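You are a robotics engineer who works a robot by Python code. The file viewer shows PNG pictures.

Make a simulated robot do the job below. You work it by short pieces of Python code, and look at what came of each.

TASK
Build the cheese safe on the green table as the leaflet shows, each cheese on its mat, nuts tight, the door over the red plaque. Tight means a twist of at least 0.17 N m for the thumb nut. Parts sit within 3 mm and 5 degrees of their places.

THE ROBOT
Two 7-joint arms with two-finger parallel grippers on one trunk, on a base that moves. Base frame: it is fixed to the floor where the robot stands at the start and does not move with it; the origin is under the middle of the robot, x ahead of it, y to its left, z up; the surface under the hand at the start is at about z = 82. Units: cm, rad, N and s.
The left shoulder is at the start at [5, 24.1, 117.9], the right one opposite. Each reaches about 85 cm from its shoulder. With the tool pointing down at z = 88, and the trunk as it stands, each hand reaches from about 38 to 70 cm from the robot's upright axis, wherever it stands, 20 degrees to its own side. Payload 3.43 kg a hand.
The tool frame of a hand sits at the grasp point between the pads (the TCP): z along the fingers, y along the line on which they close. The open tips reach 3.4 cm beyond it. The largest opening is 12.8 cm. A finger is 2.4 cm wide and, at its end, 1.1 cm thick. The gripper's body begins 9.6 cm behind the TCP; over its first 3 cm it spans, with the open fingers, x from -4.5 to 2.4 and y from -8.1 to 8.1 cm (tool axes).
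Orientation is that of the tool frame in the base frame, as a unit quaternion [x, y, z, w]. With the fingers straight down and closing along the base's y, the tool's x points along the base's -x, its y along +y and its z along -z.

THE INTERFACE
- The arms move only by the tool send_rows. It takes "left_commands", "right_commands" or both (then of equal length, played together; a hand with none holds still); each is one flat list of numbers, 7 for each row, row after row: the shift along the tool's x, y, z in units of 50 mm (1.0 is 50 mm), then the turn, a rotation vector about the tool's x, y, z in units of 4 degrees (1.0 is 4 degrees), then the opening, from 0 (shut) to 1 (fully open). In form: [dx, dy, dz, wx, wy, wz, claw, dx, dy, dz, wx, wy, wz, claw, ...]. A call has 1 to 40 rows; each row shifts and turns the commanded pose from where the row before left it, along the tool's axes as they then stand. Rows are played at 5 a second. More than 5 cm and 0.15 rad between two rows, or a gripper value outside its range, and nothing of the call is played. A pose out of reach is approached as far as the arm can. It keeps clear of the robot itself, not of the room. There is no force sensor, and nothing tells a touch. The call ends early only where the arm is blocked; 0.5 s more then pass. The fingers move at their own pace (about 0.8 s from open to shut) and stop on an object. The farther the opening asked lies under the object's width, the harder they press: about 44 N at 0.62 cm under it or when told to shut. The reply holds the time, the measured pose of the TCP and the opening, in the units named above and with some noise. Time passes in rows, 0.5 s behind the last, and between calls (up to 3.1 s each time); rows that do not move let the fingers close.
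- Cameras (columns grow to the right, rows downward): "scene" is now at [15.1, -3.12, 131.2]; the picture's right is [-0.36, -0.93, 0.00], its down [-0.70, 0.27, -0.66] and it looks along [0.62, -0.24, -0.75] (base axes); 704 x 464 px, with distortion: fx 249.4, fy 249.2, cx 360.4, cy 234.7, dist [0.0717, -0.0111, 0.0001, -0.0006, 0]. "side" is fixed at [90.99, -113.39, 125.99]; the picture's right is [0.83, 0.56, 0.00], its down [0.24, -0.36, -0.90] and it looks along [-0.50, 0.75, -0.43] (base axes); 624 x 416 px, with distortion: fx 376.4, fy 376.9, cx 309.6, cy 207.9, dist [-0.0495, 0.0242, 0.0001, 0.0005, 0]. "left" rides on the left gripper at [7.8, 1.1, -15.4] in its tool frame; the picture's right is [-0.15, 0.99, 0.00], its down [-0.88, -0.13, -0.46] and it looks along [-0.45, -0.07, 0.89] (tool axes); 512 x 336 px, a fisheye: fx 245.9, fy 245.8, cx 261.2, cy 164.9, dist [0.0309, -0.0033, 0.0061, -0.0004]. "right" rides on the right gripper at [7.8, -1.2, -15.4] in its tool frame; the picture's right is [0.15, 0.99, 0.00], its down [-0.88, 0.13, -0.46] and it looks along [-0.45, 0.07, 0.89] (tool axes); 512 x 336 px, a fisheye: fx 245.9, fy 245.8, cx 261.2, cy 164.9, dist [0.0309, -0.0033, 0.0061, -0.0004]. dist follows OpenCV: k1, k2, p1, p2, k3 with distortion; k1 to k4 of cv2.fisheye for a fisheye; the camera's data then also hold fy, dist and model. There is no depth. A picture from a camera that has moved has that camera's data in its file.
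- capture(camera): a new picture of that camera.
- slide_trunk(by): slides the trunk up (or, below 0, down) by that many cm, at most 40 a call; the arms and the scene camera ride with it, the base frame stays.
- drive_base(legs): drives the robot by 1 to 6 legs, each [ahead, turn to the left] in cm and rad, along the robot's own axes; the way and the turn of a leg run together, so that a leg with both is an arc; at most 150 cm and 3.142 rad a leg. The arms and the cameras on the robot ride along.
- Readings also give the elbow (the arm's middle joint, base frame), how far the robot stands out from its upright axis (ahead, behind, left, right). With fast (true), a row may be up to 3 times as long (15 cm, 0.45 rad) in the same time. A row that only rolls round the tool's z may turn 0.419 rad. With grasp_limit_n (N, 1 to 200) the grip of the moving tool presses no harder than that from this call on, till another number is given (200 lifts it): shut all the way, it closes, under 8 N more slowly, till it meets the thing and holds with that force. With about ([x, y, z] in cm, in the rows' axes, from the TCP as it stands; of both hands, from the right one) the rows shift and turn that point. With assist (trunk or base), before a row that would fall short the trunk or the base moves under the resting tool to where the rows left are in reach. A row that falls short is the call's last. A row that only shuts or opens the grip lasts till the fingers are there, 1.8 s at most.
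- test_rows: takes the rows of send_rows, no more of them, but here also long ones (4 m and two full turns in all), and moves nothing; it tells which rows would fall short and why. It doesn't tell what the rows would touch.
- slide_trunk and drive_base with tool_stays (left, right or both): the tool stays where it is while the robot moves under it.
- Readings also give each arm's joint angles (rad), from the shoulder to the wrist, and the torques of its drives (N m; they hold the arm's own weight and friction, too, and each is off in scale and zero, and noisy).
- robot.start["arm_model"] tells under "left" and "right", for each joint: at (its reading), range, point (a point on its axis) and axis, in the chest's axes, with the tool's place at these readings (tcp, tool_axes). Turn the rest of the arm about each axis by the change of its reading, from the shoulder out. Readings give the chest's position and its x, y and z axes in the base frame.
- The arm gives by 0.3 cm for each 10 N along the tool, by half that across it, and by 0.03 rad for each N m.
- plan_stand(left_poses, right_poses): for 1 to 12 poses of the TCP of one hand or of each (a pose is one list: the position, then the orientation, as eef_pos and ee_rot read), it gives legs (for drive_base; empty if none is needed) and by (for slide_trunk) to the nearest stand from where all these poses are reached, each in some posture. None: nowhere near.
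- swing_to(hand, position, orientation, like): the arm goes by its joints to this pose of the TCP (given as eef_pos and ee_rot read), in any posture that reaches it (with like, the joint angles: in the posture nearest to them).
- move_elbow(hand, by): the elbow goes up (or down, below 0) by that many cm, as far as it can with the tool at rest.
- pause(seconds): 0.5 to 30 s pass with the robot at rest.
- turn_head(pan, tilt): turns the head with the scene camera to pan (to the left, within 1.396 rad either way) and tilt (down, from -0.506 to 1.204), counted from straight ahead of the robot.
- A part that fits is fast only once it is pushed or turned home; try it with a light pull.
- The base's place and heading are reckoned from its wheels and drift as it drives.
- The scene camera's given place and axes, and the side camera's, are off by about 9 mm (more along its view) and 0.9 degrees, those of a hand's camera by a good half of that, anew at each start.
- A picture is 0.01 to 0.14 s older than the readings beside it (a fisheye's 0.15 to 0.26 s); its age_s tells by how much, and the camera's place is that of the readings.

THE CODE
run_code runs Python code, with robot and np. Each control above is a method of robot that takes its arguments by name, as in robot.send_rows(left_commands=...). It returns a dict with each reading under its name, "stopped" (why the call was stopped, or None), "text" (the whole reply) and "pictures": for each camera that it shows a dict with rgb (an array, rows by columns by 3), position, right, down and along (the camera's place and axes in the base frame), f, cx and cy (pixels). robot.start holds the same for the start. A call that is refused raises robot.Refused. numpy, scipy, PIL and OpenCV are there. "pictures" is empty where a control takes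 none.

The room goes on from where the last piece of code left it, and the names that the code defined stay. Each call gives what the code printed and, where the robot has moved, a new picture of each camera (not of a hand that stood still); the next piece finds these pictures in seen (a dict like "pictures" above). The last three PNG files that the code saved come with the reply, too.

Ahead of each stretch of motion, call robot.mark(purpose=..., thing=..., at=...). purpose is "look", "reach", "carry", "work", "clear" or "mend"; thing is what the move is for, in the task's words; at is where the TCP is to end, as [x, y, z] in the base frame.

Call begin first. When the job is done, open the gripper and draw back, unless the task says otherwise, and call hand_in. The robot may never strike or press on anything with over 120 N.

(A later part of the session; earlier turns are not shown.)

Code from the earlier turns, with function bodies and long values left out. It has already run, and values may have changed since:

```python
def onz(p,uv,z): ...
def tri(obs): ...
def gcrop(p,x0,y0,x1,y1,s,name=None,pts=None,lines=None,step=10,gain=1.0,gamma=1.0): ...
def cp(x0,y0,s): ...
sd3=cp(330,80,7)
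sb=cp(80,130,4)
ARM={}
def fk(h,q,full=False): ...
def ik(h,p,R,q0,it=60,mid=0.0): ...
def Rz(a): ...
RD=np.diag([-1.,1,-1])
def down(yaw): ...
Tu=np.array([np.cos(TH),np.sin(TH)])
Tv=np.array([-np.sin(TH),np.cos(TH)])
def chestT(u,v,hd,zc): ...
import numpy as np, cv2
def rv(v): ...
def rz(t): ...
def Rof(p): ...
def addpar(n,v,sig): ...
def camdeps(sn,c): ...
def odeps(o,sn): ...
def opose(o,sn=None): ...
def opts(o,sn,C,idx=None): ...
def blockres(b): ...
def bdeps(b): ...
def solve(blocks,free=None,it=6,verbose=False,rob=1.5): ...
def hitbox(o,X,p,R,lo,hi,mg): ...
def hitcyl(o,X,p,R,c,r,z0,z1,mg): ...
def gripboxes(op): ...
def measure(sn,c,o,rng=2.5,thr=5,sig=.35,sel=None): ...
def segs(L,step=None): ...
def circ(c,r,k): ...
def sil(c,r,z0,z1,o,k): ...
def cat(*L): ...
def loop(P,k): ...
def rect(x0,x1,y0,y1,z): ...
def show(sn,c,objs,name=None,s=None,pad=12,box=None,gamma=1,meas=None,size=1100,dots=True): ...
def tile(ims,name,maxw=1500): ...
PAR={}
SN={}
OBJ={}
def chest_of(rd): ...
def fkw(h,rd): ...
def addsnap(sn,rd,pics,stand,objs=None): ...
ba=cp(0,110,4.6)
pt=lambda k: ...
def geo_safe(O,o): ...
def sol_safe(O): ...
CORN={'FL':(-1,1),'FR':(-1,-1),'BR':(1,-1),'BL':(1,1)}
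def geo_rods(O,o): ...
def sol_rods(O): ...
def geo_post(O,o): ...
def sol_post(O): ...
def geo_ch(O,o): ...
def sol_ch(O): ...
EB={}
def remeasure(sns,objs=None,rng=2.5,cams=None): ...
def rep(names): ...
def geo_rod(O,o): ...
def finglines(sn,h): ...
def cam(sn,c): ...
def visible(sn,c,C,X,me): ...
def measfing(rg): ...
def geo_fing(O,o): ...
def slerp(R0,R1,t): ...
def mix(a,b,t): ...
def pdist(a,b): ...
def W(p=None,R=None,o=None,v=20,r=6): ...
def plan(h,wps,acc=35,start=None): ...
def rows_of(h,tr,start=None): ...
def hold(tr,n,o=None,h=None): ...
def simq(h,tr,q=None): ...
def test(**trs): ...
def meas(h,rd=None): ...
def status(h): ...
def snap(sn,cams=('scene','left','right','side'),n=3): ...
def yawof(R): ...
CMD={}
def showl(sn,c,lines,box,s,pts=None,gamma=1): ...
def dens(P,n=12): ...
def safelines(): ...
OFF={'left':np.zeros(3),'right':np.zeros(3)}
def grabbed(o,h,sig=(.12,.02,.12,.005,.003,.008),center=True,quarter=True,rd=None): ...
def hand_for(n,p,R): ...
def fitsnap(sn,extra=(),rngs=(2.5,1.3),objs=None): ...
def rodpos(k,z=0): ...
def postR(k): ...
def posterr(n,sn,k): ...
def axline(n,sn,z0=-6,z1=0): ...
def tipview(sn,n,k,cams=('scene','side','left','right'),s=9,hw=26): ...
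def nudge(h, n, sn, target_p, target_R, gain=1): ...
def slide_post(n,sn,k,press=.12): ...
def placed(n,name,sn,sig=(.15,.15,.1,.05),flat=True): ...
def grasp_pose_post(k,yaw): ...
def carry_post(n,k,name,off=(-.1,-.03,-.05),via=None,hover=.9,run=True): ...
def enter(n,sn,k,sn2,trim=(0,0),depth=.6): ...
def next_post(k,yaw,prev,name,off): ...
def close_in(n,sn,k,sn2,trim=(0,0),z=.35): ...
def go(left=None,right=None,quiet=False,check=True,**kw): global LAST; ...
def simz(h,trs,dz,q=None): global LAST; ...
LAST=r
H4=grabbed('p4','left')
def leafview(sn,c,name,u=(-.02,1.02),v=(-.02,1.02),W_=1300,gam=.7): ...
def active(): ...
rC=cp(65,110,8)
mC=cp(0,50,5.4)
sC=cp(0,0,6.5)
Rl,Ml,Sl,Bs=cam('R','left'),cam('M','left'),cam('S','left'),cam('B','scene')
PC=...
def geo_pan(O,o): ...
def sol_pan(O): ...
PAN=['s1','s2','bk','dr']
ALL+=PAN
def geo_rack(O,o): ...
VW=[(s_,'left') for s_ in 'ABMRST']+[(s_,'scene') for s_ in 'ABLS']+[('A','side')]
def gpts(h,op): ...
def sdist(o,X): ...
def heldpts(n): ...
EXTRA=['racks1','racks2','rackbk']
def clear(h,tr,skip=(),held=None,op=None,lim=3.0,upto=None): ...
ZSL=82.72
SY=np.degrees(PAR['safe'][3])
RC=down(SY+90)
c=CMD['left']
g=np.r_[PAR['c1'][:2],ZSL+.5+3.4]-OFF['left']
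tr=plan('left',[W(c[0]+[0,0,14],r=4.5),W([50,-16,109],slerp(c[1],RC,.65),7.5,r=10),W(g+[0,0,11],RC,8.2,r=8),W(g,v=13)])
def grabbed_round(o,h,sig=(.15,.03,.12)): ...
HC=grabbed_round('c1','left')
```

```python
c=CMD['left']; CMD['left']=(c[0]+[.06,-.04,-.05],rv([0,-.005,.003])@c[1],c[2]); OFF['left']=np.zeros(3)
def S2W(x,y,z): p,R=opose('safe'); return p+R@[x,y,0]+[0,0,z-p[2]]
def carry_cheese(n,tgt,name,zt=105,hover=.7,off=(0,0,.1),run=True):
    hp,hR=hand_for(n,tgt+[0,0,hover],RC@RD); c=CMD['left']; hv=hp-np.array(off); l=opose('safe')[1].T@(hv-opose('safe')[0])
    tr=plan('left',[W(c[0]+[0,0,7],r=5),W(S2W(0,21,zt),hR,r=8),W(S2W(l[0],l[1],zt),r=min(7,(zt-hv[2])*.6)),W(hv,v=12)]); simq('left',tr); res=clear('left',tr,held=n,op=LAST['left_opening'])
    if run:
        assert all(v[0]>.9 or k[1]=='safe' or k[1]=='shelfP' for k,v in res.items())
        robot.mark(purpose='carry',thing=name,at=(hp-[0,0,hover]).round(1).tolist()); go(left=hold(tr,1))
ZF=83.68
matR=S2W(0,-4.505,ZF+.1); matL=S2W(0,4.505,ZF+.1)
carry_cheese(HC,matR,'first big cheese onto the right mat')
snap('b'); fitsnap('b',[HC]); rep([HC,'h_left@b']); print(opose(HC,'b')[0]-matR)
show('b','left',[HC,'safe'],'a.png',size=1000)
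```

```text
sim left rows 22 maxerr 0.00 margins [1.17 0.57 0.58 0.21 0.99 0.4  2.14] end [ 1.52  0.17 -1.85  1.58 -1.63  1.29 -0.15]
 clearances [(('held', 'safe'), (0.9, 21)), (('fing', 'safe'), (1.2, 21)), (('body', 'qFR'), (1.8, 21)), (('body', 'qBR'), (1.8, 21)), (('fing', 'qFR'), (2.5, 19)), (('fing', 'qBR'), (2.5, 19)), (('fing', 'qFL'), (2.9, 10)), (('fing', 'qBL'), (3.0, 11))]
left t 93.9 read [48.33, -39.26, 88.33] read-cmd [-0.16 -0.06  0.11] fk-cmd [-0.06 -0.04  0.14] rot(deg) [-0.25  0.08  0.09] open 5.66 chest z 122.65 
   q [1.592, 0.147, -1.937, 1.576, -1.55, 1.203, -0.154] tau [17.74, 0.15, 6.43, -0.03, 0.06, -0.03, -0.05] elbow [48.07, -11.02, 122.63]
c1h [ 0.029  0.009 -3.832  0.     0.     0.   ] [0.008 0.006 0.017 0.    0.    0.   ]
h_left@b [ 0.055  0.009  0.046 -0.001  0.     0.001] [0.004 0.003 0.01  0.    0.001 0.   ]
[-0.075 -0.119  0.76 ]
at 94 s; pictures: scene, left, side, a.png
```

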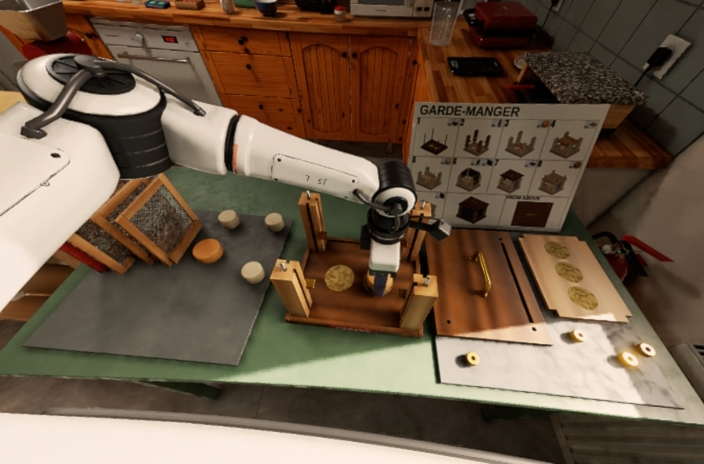

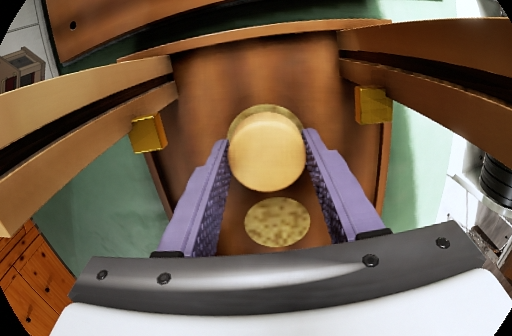

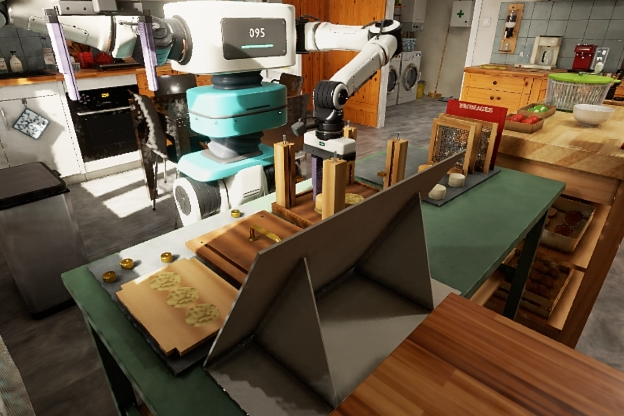

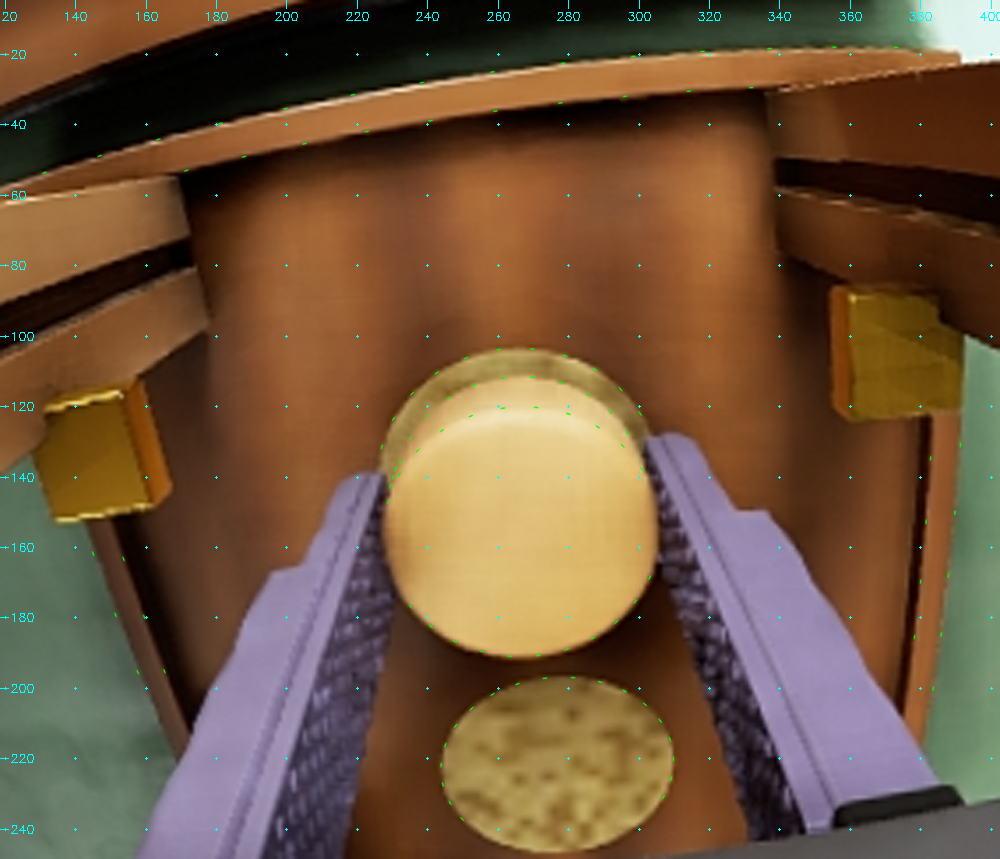

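```python
def set_cheese(n,sn,tgt,newname,sn2,press=.1):
    e=opose(n,sn)[0]-tgt; c=CMD['left']
    go(left=hold(plan('left',[W(c[0]-e*[1,1,.5],v=2.5,r=.1),W(c[0]-e-[0,0,press],v=2)]),1))
    snap(sn2,cams=('scene','left'),n=2); fitsnap(sn2,[]); print('set at',opose(n,sn2)[0]-tgt)
    placed(n,newname,sn2,sig=(.15,.15,.15))
def next_cheese(k,prev,name,op_rel,op,zt=104,off=(0,0,0),ztip=.5):
    c=CMD['left']; g=np.r_[PAR[k][:2],ZSL+ztip+3.4]-np.array(off); l=opose('safe')[1].T@(c[0]-opose('safe')[0]); CMD['left']=(c[0],c[1],op_rel)
    tr=plan('left',[W(S2W(l[0],l[1],zt),r=min(7,(zt-c[0][2])*.55)),W(S2W(0,19,zt),RC,op,r=7),W(g+[0,0,14],r=8),W(g,v=13)]); simq('left',tr); res=clear('left',tr); CMD['left']=c
    assert all(v[0]>.6 or k_[1] in('safe','shelfP') for k_,v in res.items())
    robot.mark(purpose='clear',thing=prev,at=S2W(l[0],l[1],zt).round(1).tolist())
    go(left=hold([],1,o=op_rel,h='left'),quiet=True)
    robot.mark(purpose='reach',thing=name,at=g.round(1).tolist())
    go(left=hold(hold(tr,1),1,o=0))
set_cheese(HC,'b',matR,'cR','c')
next_cheese('c2','first big cheese','second big cheese',7.6,8.0,off=(0,0,-.1))
HC=grabbed_round('c2','left'); snap('d'); fitsnap('d',[HC,'cR']); rep([HC,'h_left@d','cR']); print(PAR['cR']-matR)
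```

```text
left t 94.8 read [48.57, -39.32, 87.82] read-cmd [ 0.   -0.24  0.46] fk-cmd [-0.09 -0.11  0.26] rot(deg) [-0.22 -0.05  0.09] open 5.69 chest z 122.49 
   q [1.581, 0.147, -1.944, 1.569, -1.56, 1.196, -0.157] tau [15.65, -0.81, 4.92, -0.42, -0.01, -0.2, 0.04] elbow [48.3, -11.28, 122.17]
set at [ 0.107  0.024 -0.005]
 sim left rows 21 maxerr 0.00 margins [1.09 0.55 0.63 0.58 1.27 0.47 1.87] end [ 1.53  1.13 -1.9   1.57 -1.59  1.2  -1.13]
 clearances [(('fing', 'safe'), (0.7, 0)), (('fing', 'cR'), (0.9, 0)), (('fing', 'c2'), (1.2, 20)), (('fing', 'qFL'), (1.5, 8)), (('fing', 'qBL'), (1.5, 9)), (('body', 'qFR'), (1.8, 0)), (('body', 'qBR'), (1.8, 0)), (('fing', 'qFR'), (2.5, 0)), (('fing', 'qBR'), (2.6, 2)), (('body', 's1'), (2.8, 20)), (('fing', 'rods'), (2.9, 8)), (('fing', 'w2'), (3.0, 20))]
left t 103.0 read [61.01, 0.54, 86.7] read-cmd [ 0.08 -0.17 -0.02] fk-cmd [ 0.1  -0.04 -0.03] rot(deg) [-0.15  0.02 -0.02] open 5.72 chest z 122.43 
   q [1.576, 1.121, -1.967, 1.573, -1.567, 1.178, -1.127] tau [13.21, -0.74, 6.15, -0.32, 0.06, 0.0, -0.06] elbow [37.89, 16.18, 121.63]
in hand before squeeze [ 0.093  0.113 -3.869]
c2h [ 0.054  0.006 -3.817  0.     0.     0.   ] [0.012 0.008 0.025 0.    0.    0.   ]
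h_left@d [-0.002  0.022  0.002 -0.     0.     0.   ] [0.013 0.012 0.019 0.001 0.001 0.001]
cR [ 48.594 -39.2    83.869] [0.024 0.023 0.035]
[ 0.098 -0.032  0.089]
at 103 s; pictures: scene, left, side
```

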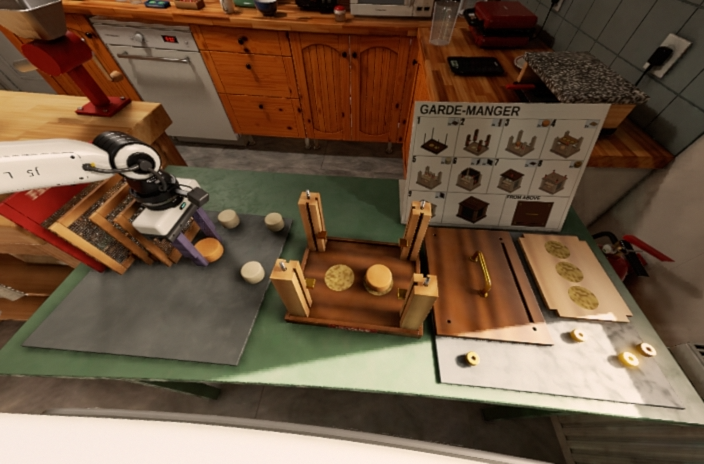

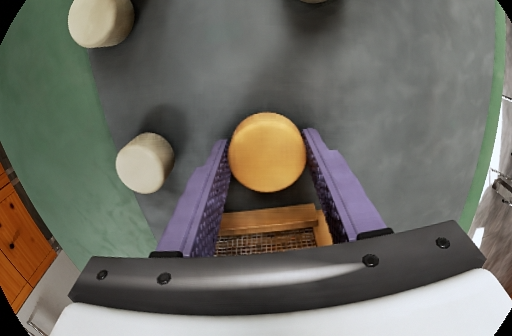

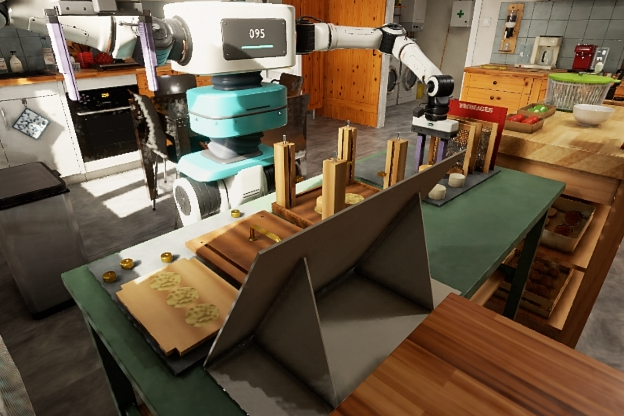

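```python
matR=S2W(0,-4.505,ZF+.17); matL=S2W(0,4.505,ZF+.15)
carry_cheese(HC,matL,'second big cheese onto the left mat',off=(-.03,-.1,.1))
snap('e',cams=('scene','left')); fitsnap('e',[HC]); rep([HC,'h_left@e']); e=opose(HC,'e')[0]-matL; print(e)
assert np.abs(e[:2]).max()<.4
set_cheese(HC,'e',matL,'cL','f',press=.08)
```

```text
sim left rows 19 maxerr 0.00 margins [1.11 0.84 0.61 0.58 1.21 0.45 1.88] end [ 1.56  0.44 -1.89  1.77 -1.65  1.25 -0.23]
 clearances [(('held', 'safe'), (0.9, 18)), (('fing', 'safe'), (1.2, 18)), (('body', 'qFL'), (1.8, 18)), (('body', 'qBL'), (1.8, 18)), (('fing', 'qFL'), (2.4, 16)), (('fing', 'qBL'), (2.5, 18)), (('body', 's1'), (2.8, 1))]
left t 107.3 read [50.52, -30.54, 88.25] read-cmd [ 0.04 -0.21  0.  ] fk-cmd [ 0.07 -0.07 -0.04] rot(deg) [-0.09  0.03  0.02] open 5.72 chest z 122.85 
   q [1.595, 0.422, -1.955, 1.761, -1.621, 1.199, -0.232] tau [17.35, 0.1, 6.59, 0.25, -0.01, -0.06, -0.01] elbow [48.12, -2.51, 122.76]
c2h [ 0.052  0.007 -3.82   0.     0.     0.   ] [0.009 0.006 0.018 0.    0.    0.   ]
h_left@e [ 0.005 -0.113  0.017  0.001 -0.001 -0.001] [0.007 0.008 0.01  0.001 0.001 0.001]
[ 0.092 -0.124  0.638]
left t 108.2 read [50.34, -30.33, 87.81] read-cmd [-0.05 -0.13  0.28] fk-cmd [-0.03 -0.06  0.11] rot(deg) [-0.13 -0.06 -0.03] open 5.72 chest z 122.85 
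   q [1.585, 0.424, -1.962, 1.765, -1.635, 1.189, -0.227] tau [15.06, -0.04, 5.57, 0.05, 0.21, 0.01, -0.07] elbow [48.26, -2.67, 122.46]
set at [-0.035  0.096  0.06 ]
at 108 s; pictures: scene, left, side
```

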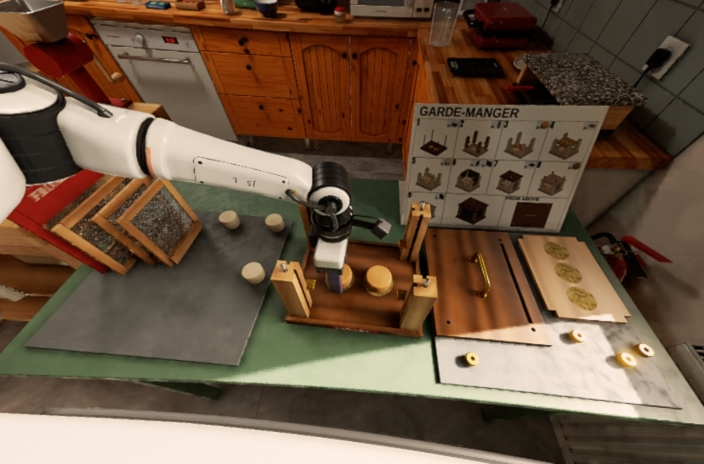

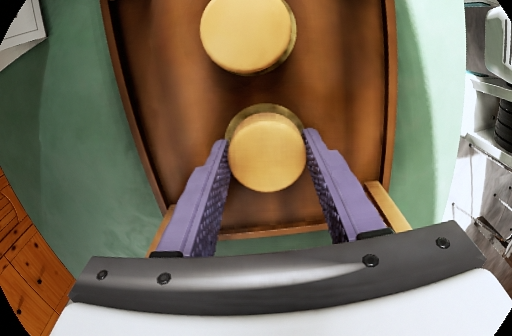

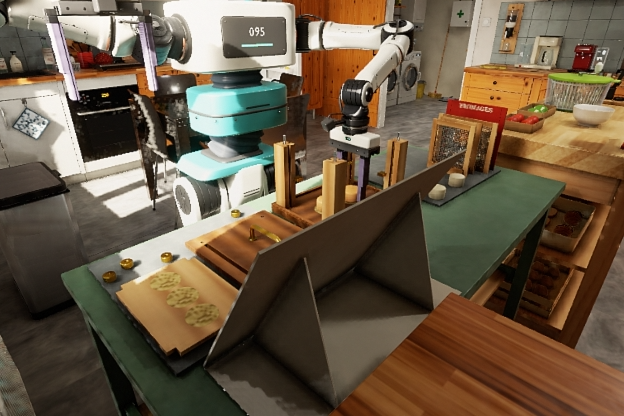

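```python
def shelf_outline(z=0):
    L,Wd,l2,w2,t,ms,mr=PAR['dshelf']
    return [(L,-w2,z),(L,w2,z),(l2,w2,z),(l2,Wd,z),(-l2,Wd,z),(-l2,w2,z),(-L,w2,z),(-L,-w2,z),(-l2,-w2,z),(-l2,-Wd,z),(l2,-Wd,z),(l2,-w2,z)]
def geo_shelf(O,o):
    L,Wd,l2,w2,t,ms,mr=PAR['dshelf']; k=[12,3,3,16,3,3,12,3,3,16,3,3]
    return cat(segs(loop(shelf_outline(),k)+loop(shelf_outline(-t),k)),*[circ((s*ms,0,.05),mr,20) for s in(-1,0,1)])
def sol_shelf(O):
    L,Wd,l2,w2,t,ms,mr=PAR['dshelf']; return [('box',(-L,-w2,-t),(L,w2,0)),('box',(-l2,-Wd,-t),(l2,Wd,0))]
for k in['shA','shB','shC','shD','shE','shF','sm1','sm2','sm3','roofhA','roofhB','roofhC','roofhD','roofcA','roofcB','marA','marB','n1','n2','n3','n4']: print(k,pt(k).round(2))
d=pt('sm3')-pt('sm1')
addpar('dshelf',[10.82,7.8,9.42,6.35,.7,6.22,2.7],[.3,.3,.3,.3,.2,.3,.3]); addpar('shelf',np.r_[pt('sm2'),np.arctan2(d[1],d[0])],[.5,.5,.5,.05])
OBJ['shelf']=dict(par=['shelf','dshelf'],geo=geo_shelf,solid=sol_shelf,nearw=.4)
# roof frame as it will sit on the safe: x front->back, y to the left, origin on its top
def geo_roof(O,o):
    hx,hy,t,rx,ry,hr,sl,sw,hh,hl,hrr=PAR['droof']
    return cat(segs(loop(rect(-hx,hx,-hy,hy,0),16)+loop(rect(-hx,hx,-hy,hy,-t),12)+loop(rect(-rx-sw,-rx+sw,-sl,sl,0),[2,18,2,18])),*[circ((sx*rx,sy*ry,0),hr,10) for sx,sy in CORN.values()])
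def sol_roof(O):
    hx,hy,t,rx,ry,hr,sl,sw,hh,hl,hrr=PAR['droof']; return [('box',(-hx,-hy,-t),(hx,hy,0),-.04),('box',(-hrr,-hl,hh-hrr),(hrr,hl,hh+hrr)),('box',(-hrr,-hl-hrr,0),(hrr,-hl+hrr,hh)),('box',(-hrr,hl-hrr,0),(hrr,hl+hrr,hh))]
rc_=(pt('roofhA')+pt('roofhB')+pt('roofhC')+pt('roofhD'))/4; d=pt('roofhB')+pt('roofhC')-pt('roofhA')-pt('roofhD')
addpar('droof',[10.9,13.9,1.0,8.29,11.32,.38,10.2,.36,3.3,4.8,.5],[.3,.3,.3,.2,.2,.1,.3,.1,1e-7,1e-7,1e-7]); addpar('roof',np.r_[rc_,np.arctan2(d[1],d[0])],[.5,.5,.5,.05])
OBJ['roof']=dict(par=['roof','droof'],geo=geo_roof,solid=sol_roof,nearw=.5)
ALL+=['shelf','roof']
for s_ in SN: SN[s_]['objs']+=['shelf','roof']
VW2=[(s_,'left') for s_ in 'ABNQUX']+[(s_,'scene') for s_ in 'ABCSa']+[('A','side'),('S','side')]+[(s_,'right') for s_ in 'ABS']
for rg in(2.5,1.6,1.2):
    for s_,c in VW2:
        for o in['shelf','roof']:
            b=measure(s_,c,o,rg)
            if b: EB[(s_,c,o)]=b
    solve([b for b in EB.values() if b['o'] in('shelf','roof')],free=['shelf','roof','dshelf','droof'],it=4,verbose=True)
rep(['shelf','dshelf','roof','droof'])
tile([show('U','left',['shelf'],s=7,gamma=.6),show('X','left',['shelf'],s=6,gamma=.6)],'a.png')
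tile([show('S','side',['shelf'],s=7,gamma=.6,dots=False),show('A','left',['shelf'],s=8,gamma=.5,dots=False)],'b.png')
tile([show('A','scene',['shelf'],s=8,gamma=.5,dots=False),show('C','scene',['shelf'],s=7,gamma=.5,dots=False)],'c.png')
```

```text
shA [ 36.04 -89.04  84.19]
shB [ 34.95 -87.44  84.13]
shC [ 37.08 -74.89  84.08]
shD [ 38.67 -73.66  84.15]
shE [ 54.65 -92.38  84.23]
shF [ 56.38 -91.21  84.35]
sm1 [ 40.47 -81.96  84.18]
sm2 [ 46.58 -83.01  84.13]
sm3 [ 52.73 -84.12  84.14]
roofhA [ 35.15 -68.63  83.85]
roofhB [ 37.97 -52.24  83.87]
roofhC [ 60.37 -56.14  83.77]
roofhD [ 57.46 -72.44  83.83]
roofcA [ 32.07 -70.58  83.63]
roofcB [ 35.78 -48.97  83.57]
marA [ 21.29 -86.95  82.48]
marB [ 27.94 -47.48  82.62]
n1 [ 31.   -54.41  84.01]
n2 [ 33.32 -76.43  84.21]
n3 [ 28.74 -82.48  84.22]
n4 [ 30.01 -86.75  84.3 ]
solve: N 26 rms 1.3 its 4
solve: N 26 rms 1.146 its 4
solve: N 26 rms 1.036 its 4
shelf [ 46.659 -82.987  84.166  -0.17 ] [0.006 0.006 0.006 0.001]
dshelf [10.782  7.854  9.364  6.442  0.697  6.185  2.658] [0.01  0.008 0.013 0.012 0.019 0.01  0.005]
roof [ 47.697 -62.348  83.812   1.4  ] [0.005 0.005 0.008 0.   ]
droof [11.031 13.984 -0.006  8.29  11.32   0.38  10.2    0.36   3.3    4.8    0.5  ] [0.004 0.005 0.012 0.2   0.2   0.1   0.3   0.1   0.    0.    0.   ]
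at 108 s; pictures: a.png, b.png, c.png
```

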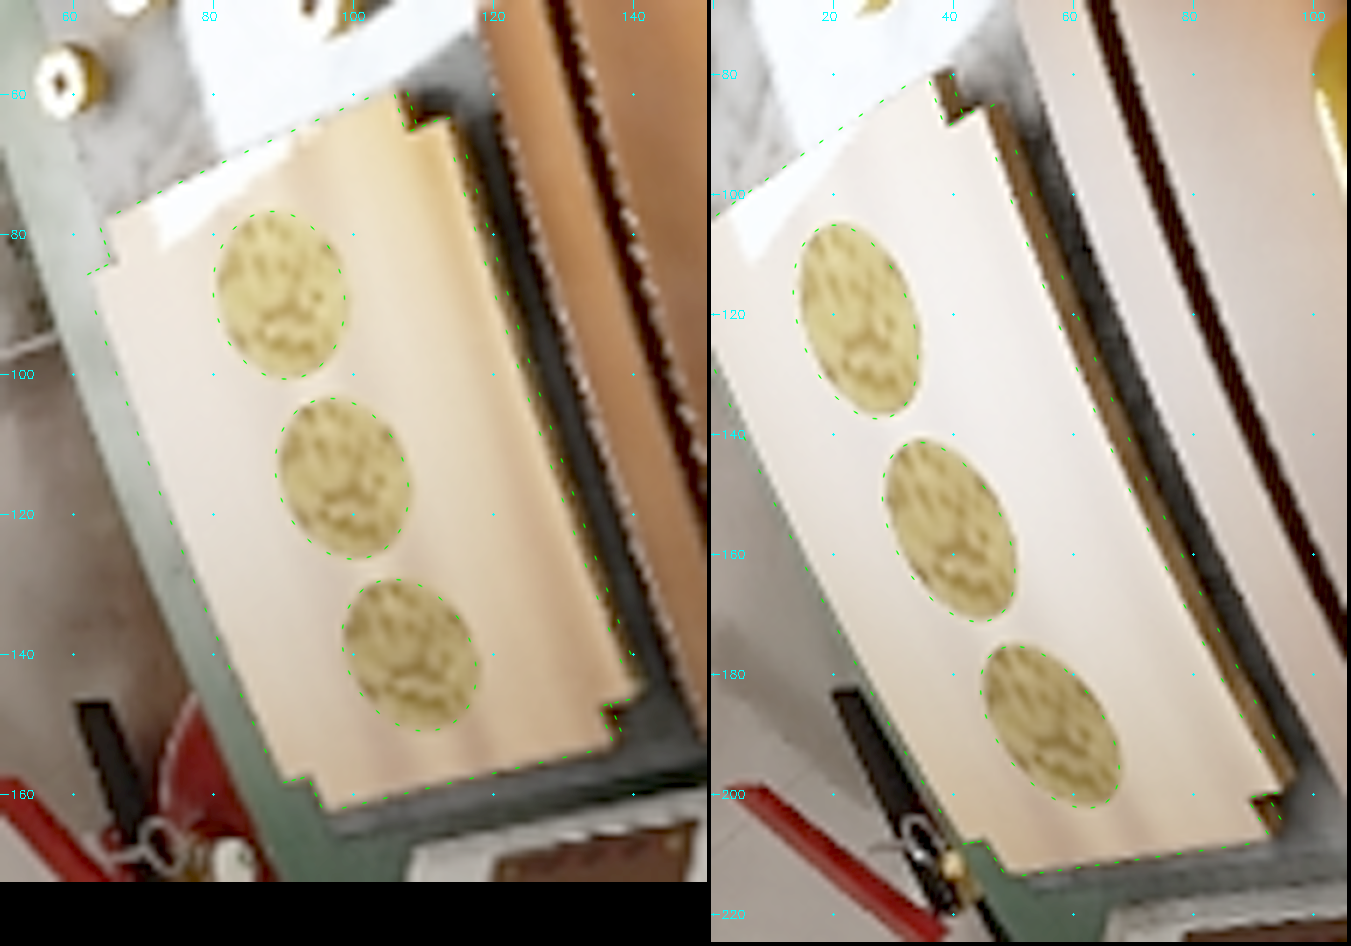

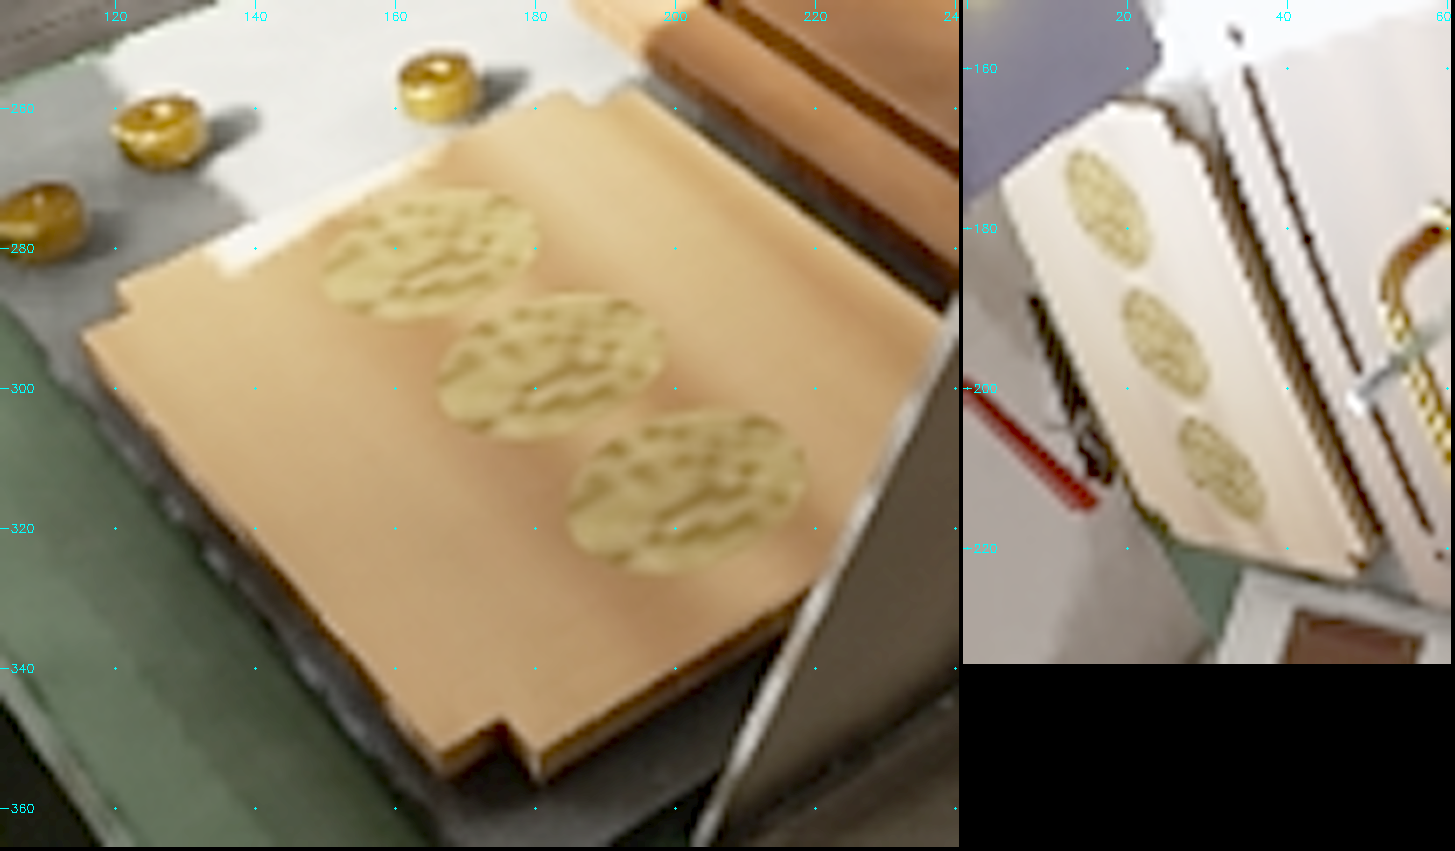

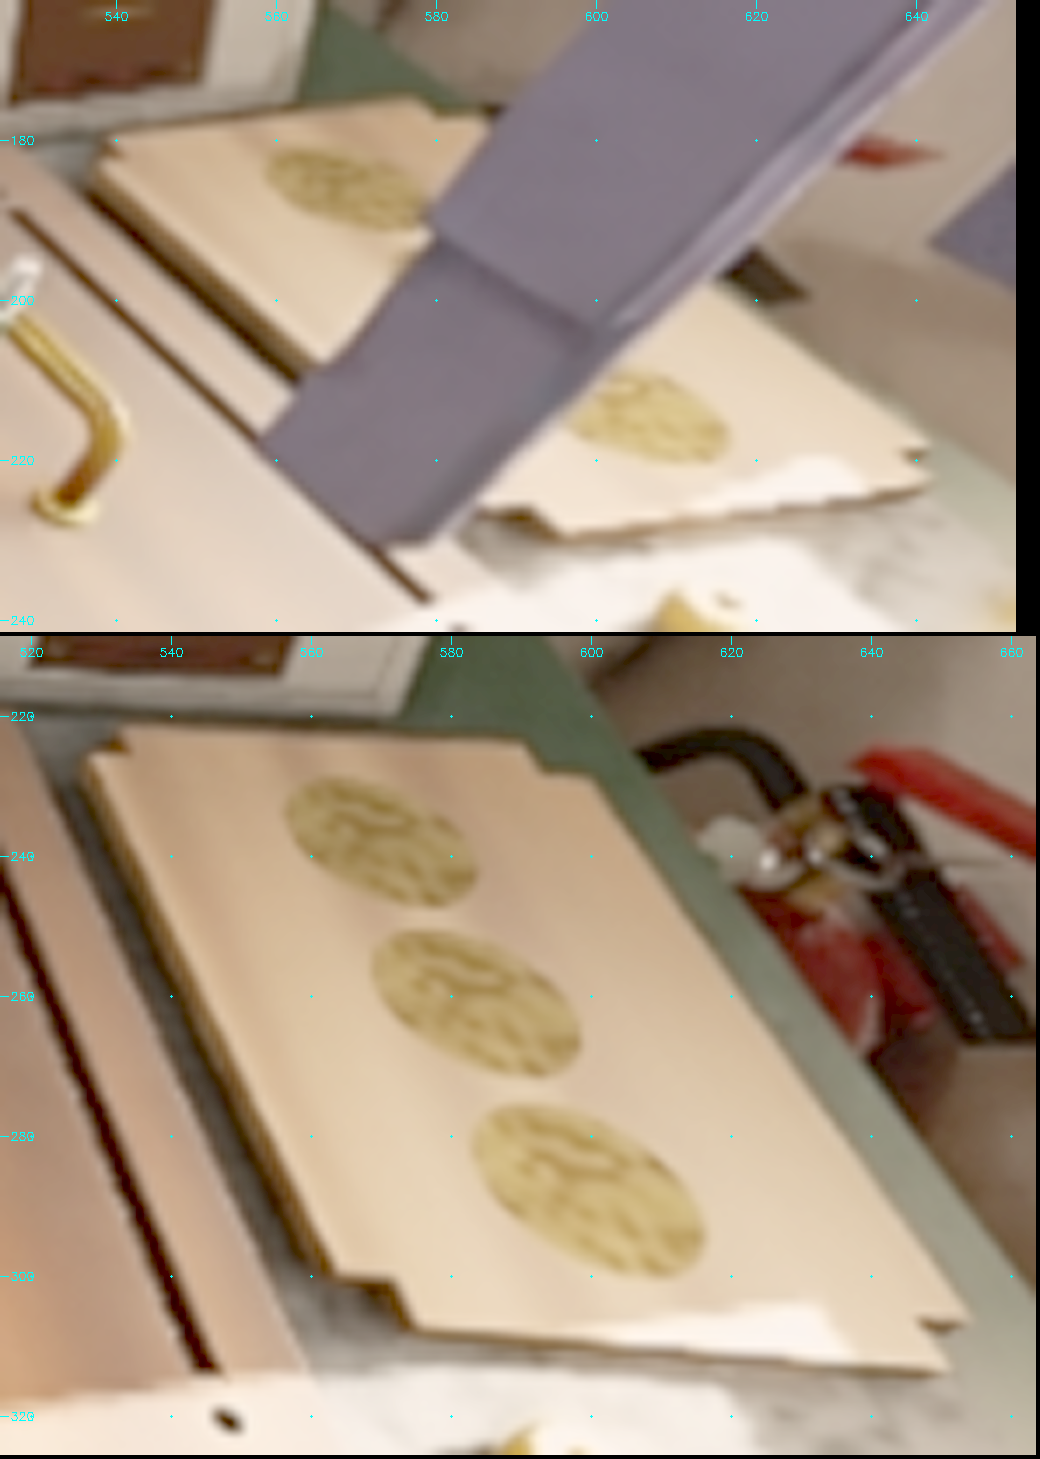

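```python
addpar('droof',[11.03,13.98,1.0,8.29,11.33,.38,10.2,.36,3.3,4.8,.5],[.3,.3,1e-7,.2,.2,.1,.3,.1,1e-7,1e-7,1e-7])
uvw=lambda P:np.array([P[:2]@Tu,P[:2]@Tv])
o,Rc=chest_of(LAST); print('axis now',uvw(o),'shelf',uvw(PAR['shelf']),'safe',uvw(PAR['safe']))
for uv in[(100,368),(300,376),(600,410)]: print('table edge',uvw(onz(cam('a','scene'),uv,82.1)))
LS=PAR['dshelf'][0]
def endpose(ps,ys,sgn,cam_in,lean,gap=0.,dz=-1.2):
    # hand at the shelf's end sgn (+1/-1 along its long axis); ps = centre of the shelf's top, ys = its heading; lean>0: wrist outward
    a=Rz(ys)@[sgn,0,0]; yaw=ys+(0 if (sgn>0)==cam_in else 180); R=rv(np.cross([0,0,1],a)*np.radians(lean))@down(yaw)
    inner=1.2 if cam_in else -1.2
    corner=np.array(ps)+a*(LS+gap)+[0,0,dz+max(0,2.4*np.sin(np.radians(lean)))]      # inner lower corner of the finger tips
    corner=corner-a*np.tan(np.radians(lean))*max(0,(-.7 if lean>0 else 0)-(corner[2]-ps[2]))
    return corner-R@[inner,0,3.4],R
ps0=PAR['shelf'][:3].copy(); ys0=np.degrees(PAR['shelf'][3]); ps1=S2W(0,0,ZF+7.88+.72)
def sws(cw,st,ll,lr):
    o,Rc=chestT(*st); out=[]
    ys1=ys0+(-92.9 if cw else 87.1); sl=-1 if cw else 1
    for ps,ys in((ps0,ys0),(ps0+[-3,3,10],ys0),(ps1+[0,0,11.5],ys1),(ps1,ys1)):
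        for h,s,l in(('left',sl,ll),('right',-sl,lr)):
            p,R=endpose(ps,ys,s,True,l); out.append(np.linalg.norm(p-R[:,2]*23.6-(o+Rc@[5,24.1 if h=='left' else -24.1,0])))
    return np.array(out)
for cw in(True,False):
    for ll,lr in((0,0),(6,0),(0,6),(-6,6)):
        out=[]
        for u in(12,14,16,18):
            for v in np.arange(-58,-34,1.5):
                for hd in np.arange(-50,11,4):
                    rel=np.radians(abs(hd+9.8))
                    if 34-u-(6*np.cos(rel)+17*np.sin(rel))<7 or 34-u-12<6: continue
                    for zc in(114,118,122.6):
                        s_=sws(cw,(u,v,hd,zc),ll,lr); out.append((round(s_.max(),1),u,v,hd,zc,s_.round(0)))
        out.sort(key=lambda x:x[0]); print('CW' if cw else 'CCW',ll,lr,[tuple(float(x) for x in o_[:5]) for o_ in out[:3]],out[0][5],[tuple(float(x) for x in o_[:5]) for o_ in out if o_[4]>122][:1])
```

```text
axis now [ 12.412 -27.915] shelf [ 60.103 -73.834] safe [ 54.674 -25.842]
table edge [34.92  19.665]
table edge [ 34.934 -16.329]
table edge [ 34.125 -68.562]
CW 0 0 [(52.5, 16.0, -58.0, 2.0, 118.0), (52.7, 16.0, -56.5, -2.0, 118.0), (52.9, 16.0, -58.0, 6.0, 114.0)] [52. 47. 48. 44. 45. 53. 44. 51.] [(53.1, 16.0, -58.0, -2.0, 122.6)]
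CW 6 0 [(51.6, 16.0, -58.0, 6.0, 118.0), (51.7, 16.0, -58.0, 2.0, 122.6), (51.9, 16.0, -56.5, -2.0, 122.6)] [52. 46. 47. 42. 48. 51. 47. 50.] [(51.7, 16.0, -58.0, 2.0, 122.6)]
CW 0 6 [(51.8, 16.0, -58.0, -2.0, 118.0), (51.8, 16.0, -58.0, 2.0, 114.0), (52.0, 16.0, -56.5, -2.0, 114.0)] [51. 52. 47. 48. 44. 52. 42. 50.] [(52.7, 16.0, -58.0, -2.0, 122.6)]
CW -6 6 [(52.7, 16.0, -58.0, -2.0, 114.0), (52.9, 16.0, -58.0, -2.0, 118.0), (52.9, 16.0, -56.5, -6.0, 114.0)] [52. 51. 49. 49. 44. 53. 41. 50.] [(53.8, 16.0, -58.0, -2.0, 122.6)]
CCW 0 0 [(60.0, 16.0, -56.5, -26.0, 118.0), (60.4, 16.0, -58.0, -26.0, 122.6), (60.4, 16.0, -55.0, -26.0, 114.0)] [60. 36. 55. 32. 37. 60. 35. 59.] [(60.4, 16.0, -58.0, -26.0, 122.6)]
CCW 6 0 [(61.1, 16.0, -58.0, -26.0, 118.0), (61.5, 16.0, -56.5, -26.0, 114.0), (61.7, 16.0, -58.0, -26.0, 122.6)] [61. 36. 56. 33. 39. 61. 38. 60.] [(61.7, 16.0, -58.0, -26.0, 122.6)]
CCW 0 6 [(59.0, 16.0, -58.0, -26.0, 118.0), (59.4, 16.0, -56.5, -26.0, 114.0), (59.6, 16.0, -58.0, -26.0, 122.6)] [59. 33. 54. 30. 37. 59. 36. 58.] [(59.6, 16.0, -58.0, -26.0, 122.6)]
CCW -6 6 [(58.0, 16.0, -56.5, -26.0, 118.0), (58.3, 16.0, -58.0, -26.0, 122.6), (58.4, 16.0, -55.0, -26.0, 114.0)] [58. 33. 53. 29. 35. 58. 33. 57.] [(58.3, 16.0, -58.0, -26.0, 122.6)]
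at 108 s; pictures: none, as the robot has not moved
```

```python
tile([gcrop(cam('B','right'),0,0,200,336,3.4,step=20,gamma=.7),gcrop(cam('S','right'),0,0,200,336,3.4,step=20,gamma=.7)],'a.png')
tile([gcrop(cam('B','left'),0,0,140,336,3.4,step=20,gamma=.7),gcrop(cam('U','left'),0,0,140,336,3.4,step=20,gamma=.7),gcrop(cam('A','right'),0,0,120,336,3.4,step=20,gamma=.7)],'b.png')
```

```text
at 108 s; pictures: a.png, b.png
```

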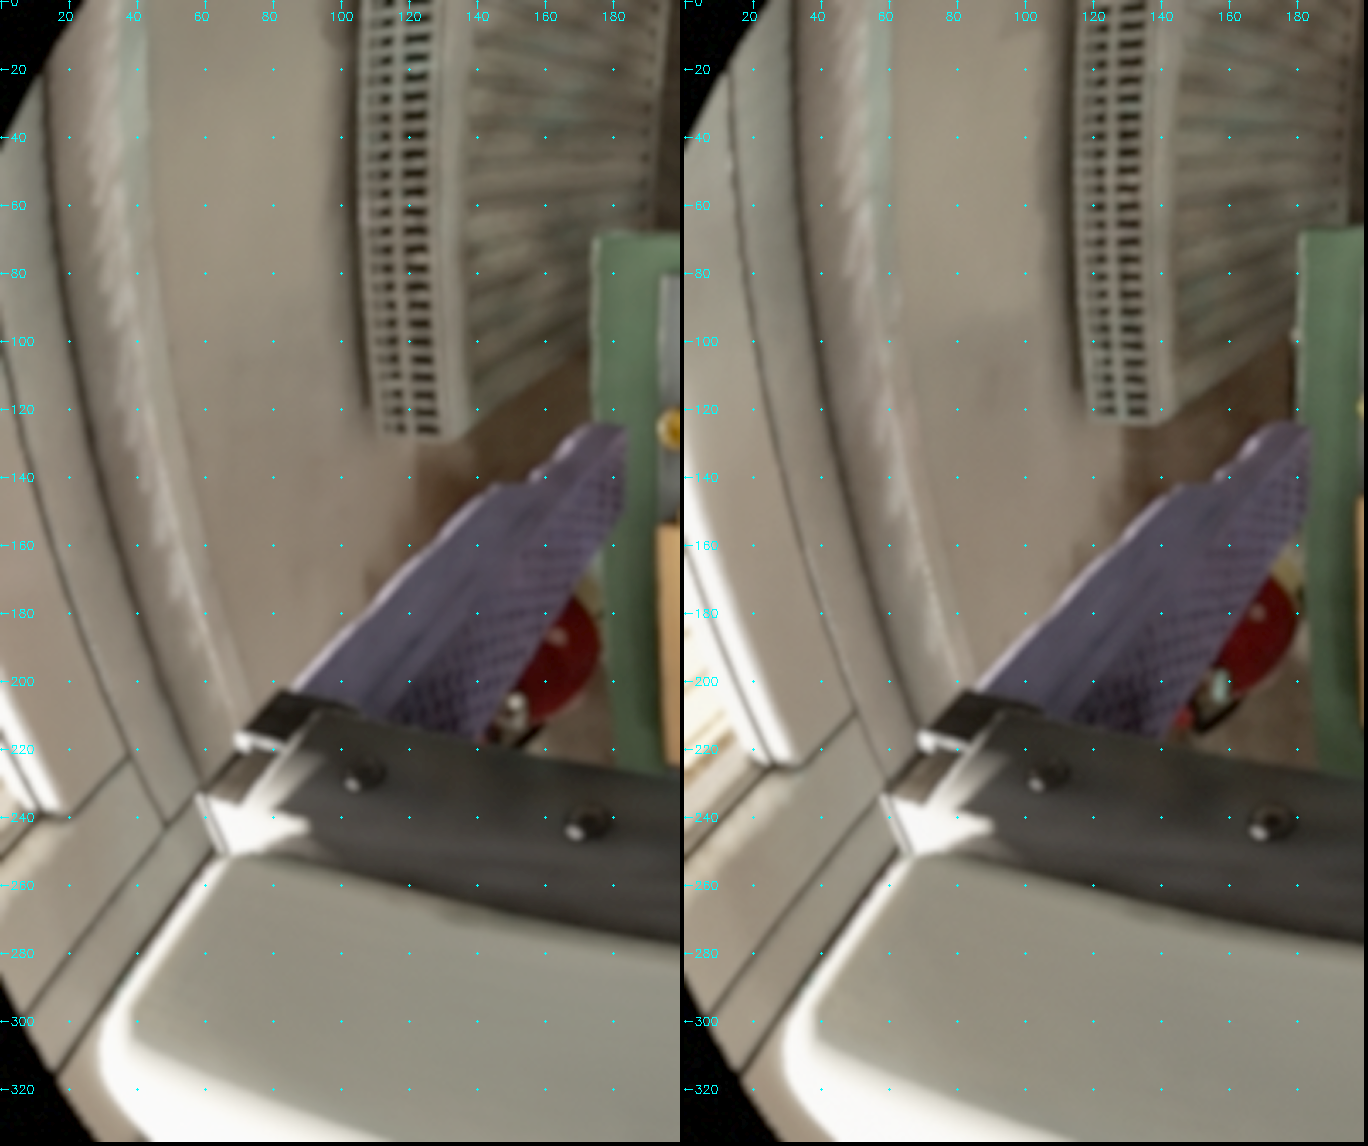

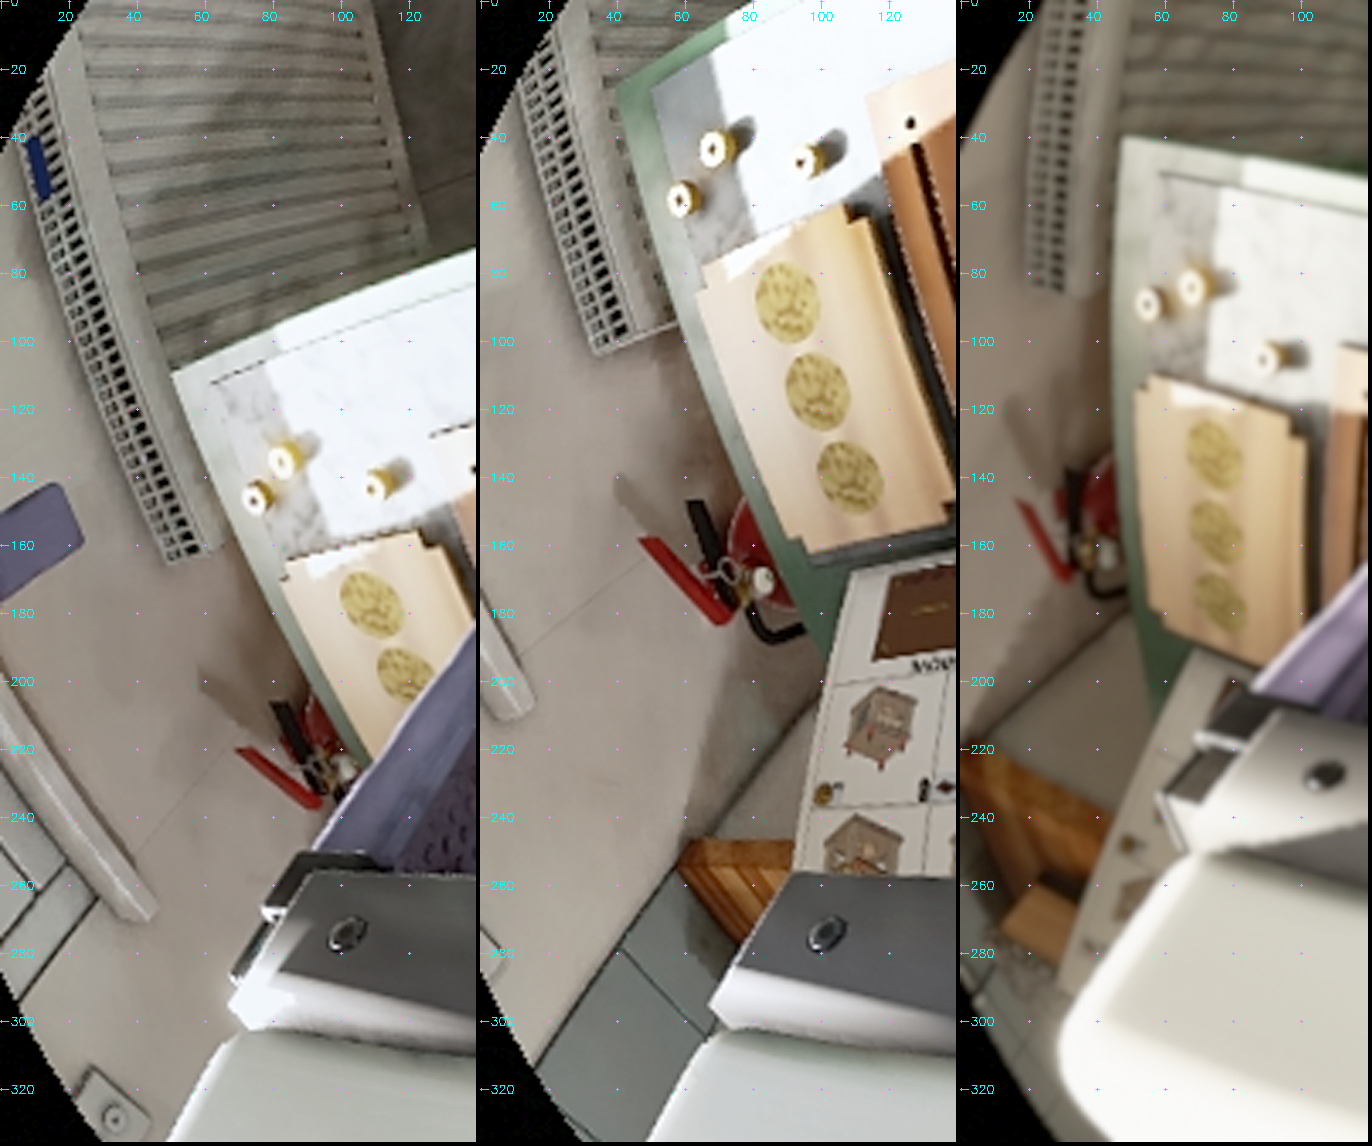

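```python
for nm,L in {'radiator back':[('B','right',(112,128)),('B','left',(49,165)),('U','left',(34,104))],'radiator front':[('B','right',(134,128)),('B','left',(62,161)),('U','left',(47,100))],'sill end':[('B','left',(45,269)),('U','left',(15,209))],'frame':[('B','right',(38,223)),('S','right',(50,210)),('B','left',(19,255))]}.items():
    X,e=tri([(cam(s_,c),uv) for s_,c,uv in L]); print(nm,X.round(1),uvw(X).round(1),np.abs(e).max())
def segd(a,b,c,d):
    t=np.linspace(0,1,14)[:,None]; return np.linalg.norm((a+(b-a)*t)[:,None]-(c+(d-c)*t)[None],axis=2).min()
def armpts(h,q):
    p,R,pts,_=fk(h,q,True); return pts[1],pts[3],pts[5],p,R
def armclear(ql,qr):
    sl,el,wl,pl,Rl=armpts('left',ql); sr,er,wr,pr,Rr=armpts('right',qr)
    Ls=[(sl,el,5.5),(el,wl,5),(wl,pl-Rl[:,2]*16,5.2)]; Rs=[(sr,er,5.5),(er,wr,5),(wr,pr-Rr[:,2]*16,5.2)]
    d=min(segd(a,b,c,d_)-r1-r2 for a,b,r1 in Ls for c,d_,r2 in Rs)
    Gl=gpts('left',3)[1][::3]@Rl.T+pl; Gr=gpts('right',6)[1][::3]@Rr.T+pr
    from scipy.spatial.distance import cdist
    t=np.linspace(0,1,14)[:,None]
    return d,cdist(Gl,Gr).min(),min(cdist(Gl,er+(wr-er)*t).min(),cdist(Gr,el+(wl-el)*t).min())-5
def shelf_keys(ps0,ys0,ps1,ys1):
    zt=104.8
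    return [(ps0+[0,0,8],ys0,.7),(ps0,ys0,.7),(ps0+[0,0,8],ys0,0),(np.r_[ps0[:2]*.8+ps1[:2]*.2,zt-3],ys0-25,0),(np.r_[ps0[:2]*.45+ps1[:2]*.55,zt+1],ys0-60,0),(np.r_[ps1[:2],zt],ys1,0),(ps1,ys1,0)]
def sim2(st,ll,lr,q0l,q0r,verbose=True):
    o,Rc=chestT(*st); q={'left':q0l,'right':q0r}; K=shelf_keys(ps0,ys0,ps1,ys0-92.9); out=[]
    for j,((pa,ya,ga),(pb,yb,gb)) in enumerate(zip(K[:-1],K[1:])):
        for t in np.linspace(0,1,5)[(1 if j else 0):]:
            er=0
            for h,s,l in(('left',-1,ll),('right',1,lr)):
                p,R=endpose(pa+(pb-pa)*t,ya+(yb-ya)*t,s,True,l,ga+(gb-ga)*t); q[h],ep,e2=ik(h,Rc.T@(p-o),Rc.T@R,q[h],12 if out else 80,mid=.01); er=max(er,ep)
        mg=[np.minimum(q[h]-ARM[h]['rng'][:,0],ARM[h]['rng'][:,1]-q[h]).min() for h in q]
        out.append(er)
        if verbose: print(j,round(er,2),np.round(mg,2),np.round(armclear(q['left'],q['right']),1),q['left'].round(2),q['right'].round(2),[np.r_[uvw(o+Rc@armpts(h,q[h])[1]),(o+Rc@armpts(h,q[h])[1])[2]].round() for h in q])
sim2((12.5,-52,-4,122.6),5,0,np.array(LAST['left_joint angles']),np.array(LAST['right_joint angles']))
```

```text
radiator back [  31.5 -115.6   72.3] [  50.7 -108.5] 0.7
radiator front [  32.9 -109.6   71.1] [  51.  -102.4] 1.6
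sill end [  54.5 -117.4   96.6] [  73.7 -106.4] 0.8
frame [  49.4 -138.    92.3] [  72.1 -127.6] 3.6
0 9.24 [0.03 0.38] [6.3 6.  6.2] [ 1.06 -0.37 -1.51  1.1  -2.17  1.63  1.59] [ 1.03  0.51 -0.93  1.08  1.   -1.63  0.5 ] [array([ 41., -38., 109.]), array([ 46., -87., 109.])]
1 7.59 [0.03 0.22] [6.9 5.1 4.7] [ 1.58 -0.37 -1.77  1.2  -1.57  1.35  1.68] [ 1.14  0.57 -0.94  1.21  1.09 -1.78  0.57] [array([ 44., -38., 122.]), array([ 46., -88., 112.])]
2 0.0 [0.35 0.09] [13.3  3.6  7.2] [ 1.75 -0.06 -1.57  1.67 -1.47  1.51  1.19] [ 1.36  0.56 -1.04  1.32  1.28 -1.92  1.2 ] [array([ 46., -28., 128.]), array([ 48., -88., 118.])]
3 0.0 [0.41 0.06] [15.2  3.6 10.3] [ 1.77  0.66 -1.51  1.98 -1.36  1.59  0.19] [ 1.48  0.39 -1.15  1.49  1.45 -1.95  2.2 ] [array([ 38.,  -8., 128.]), array([ 50., -83., 121.])]
4 0.83 [0.3  0.03] [14.8  3.2 10. ] [ 1.72  1.08 -1.52  1.66 -1.4   1.71 -1.12] [ 1.43 -0.2  -1.1   1.21  1.26 -1.98  2.97] [array([ 28.,   0., 125.]), array([ 49., -65., 119.])]
5 0.0 [0.58 0.04] [15.2  3.6 10.3] [ 1.51  1.1  -1.63  1.68 -1.53  1.42 -1.14] [ 1.08 -0.19 -1.09  1.29  0.91 -1.91  2.96] [array([ 28.,   1., 121.]), array([ 46., -65., 109.])]
at 108 s; pictures: none, as the robot has not moved
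```

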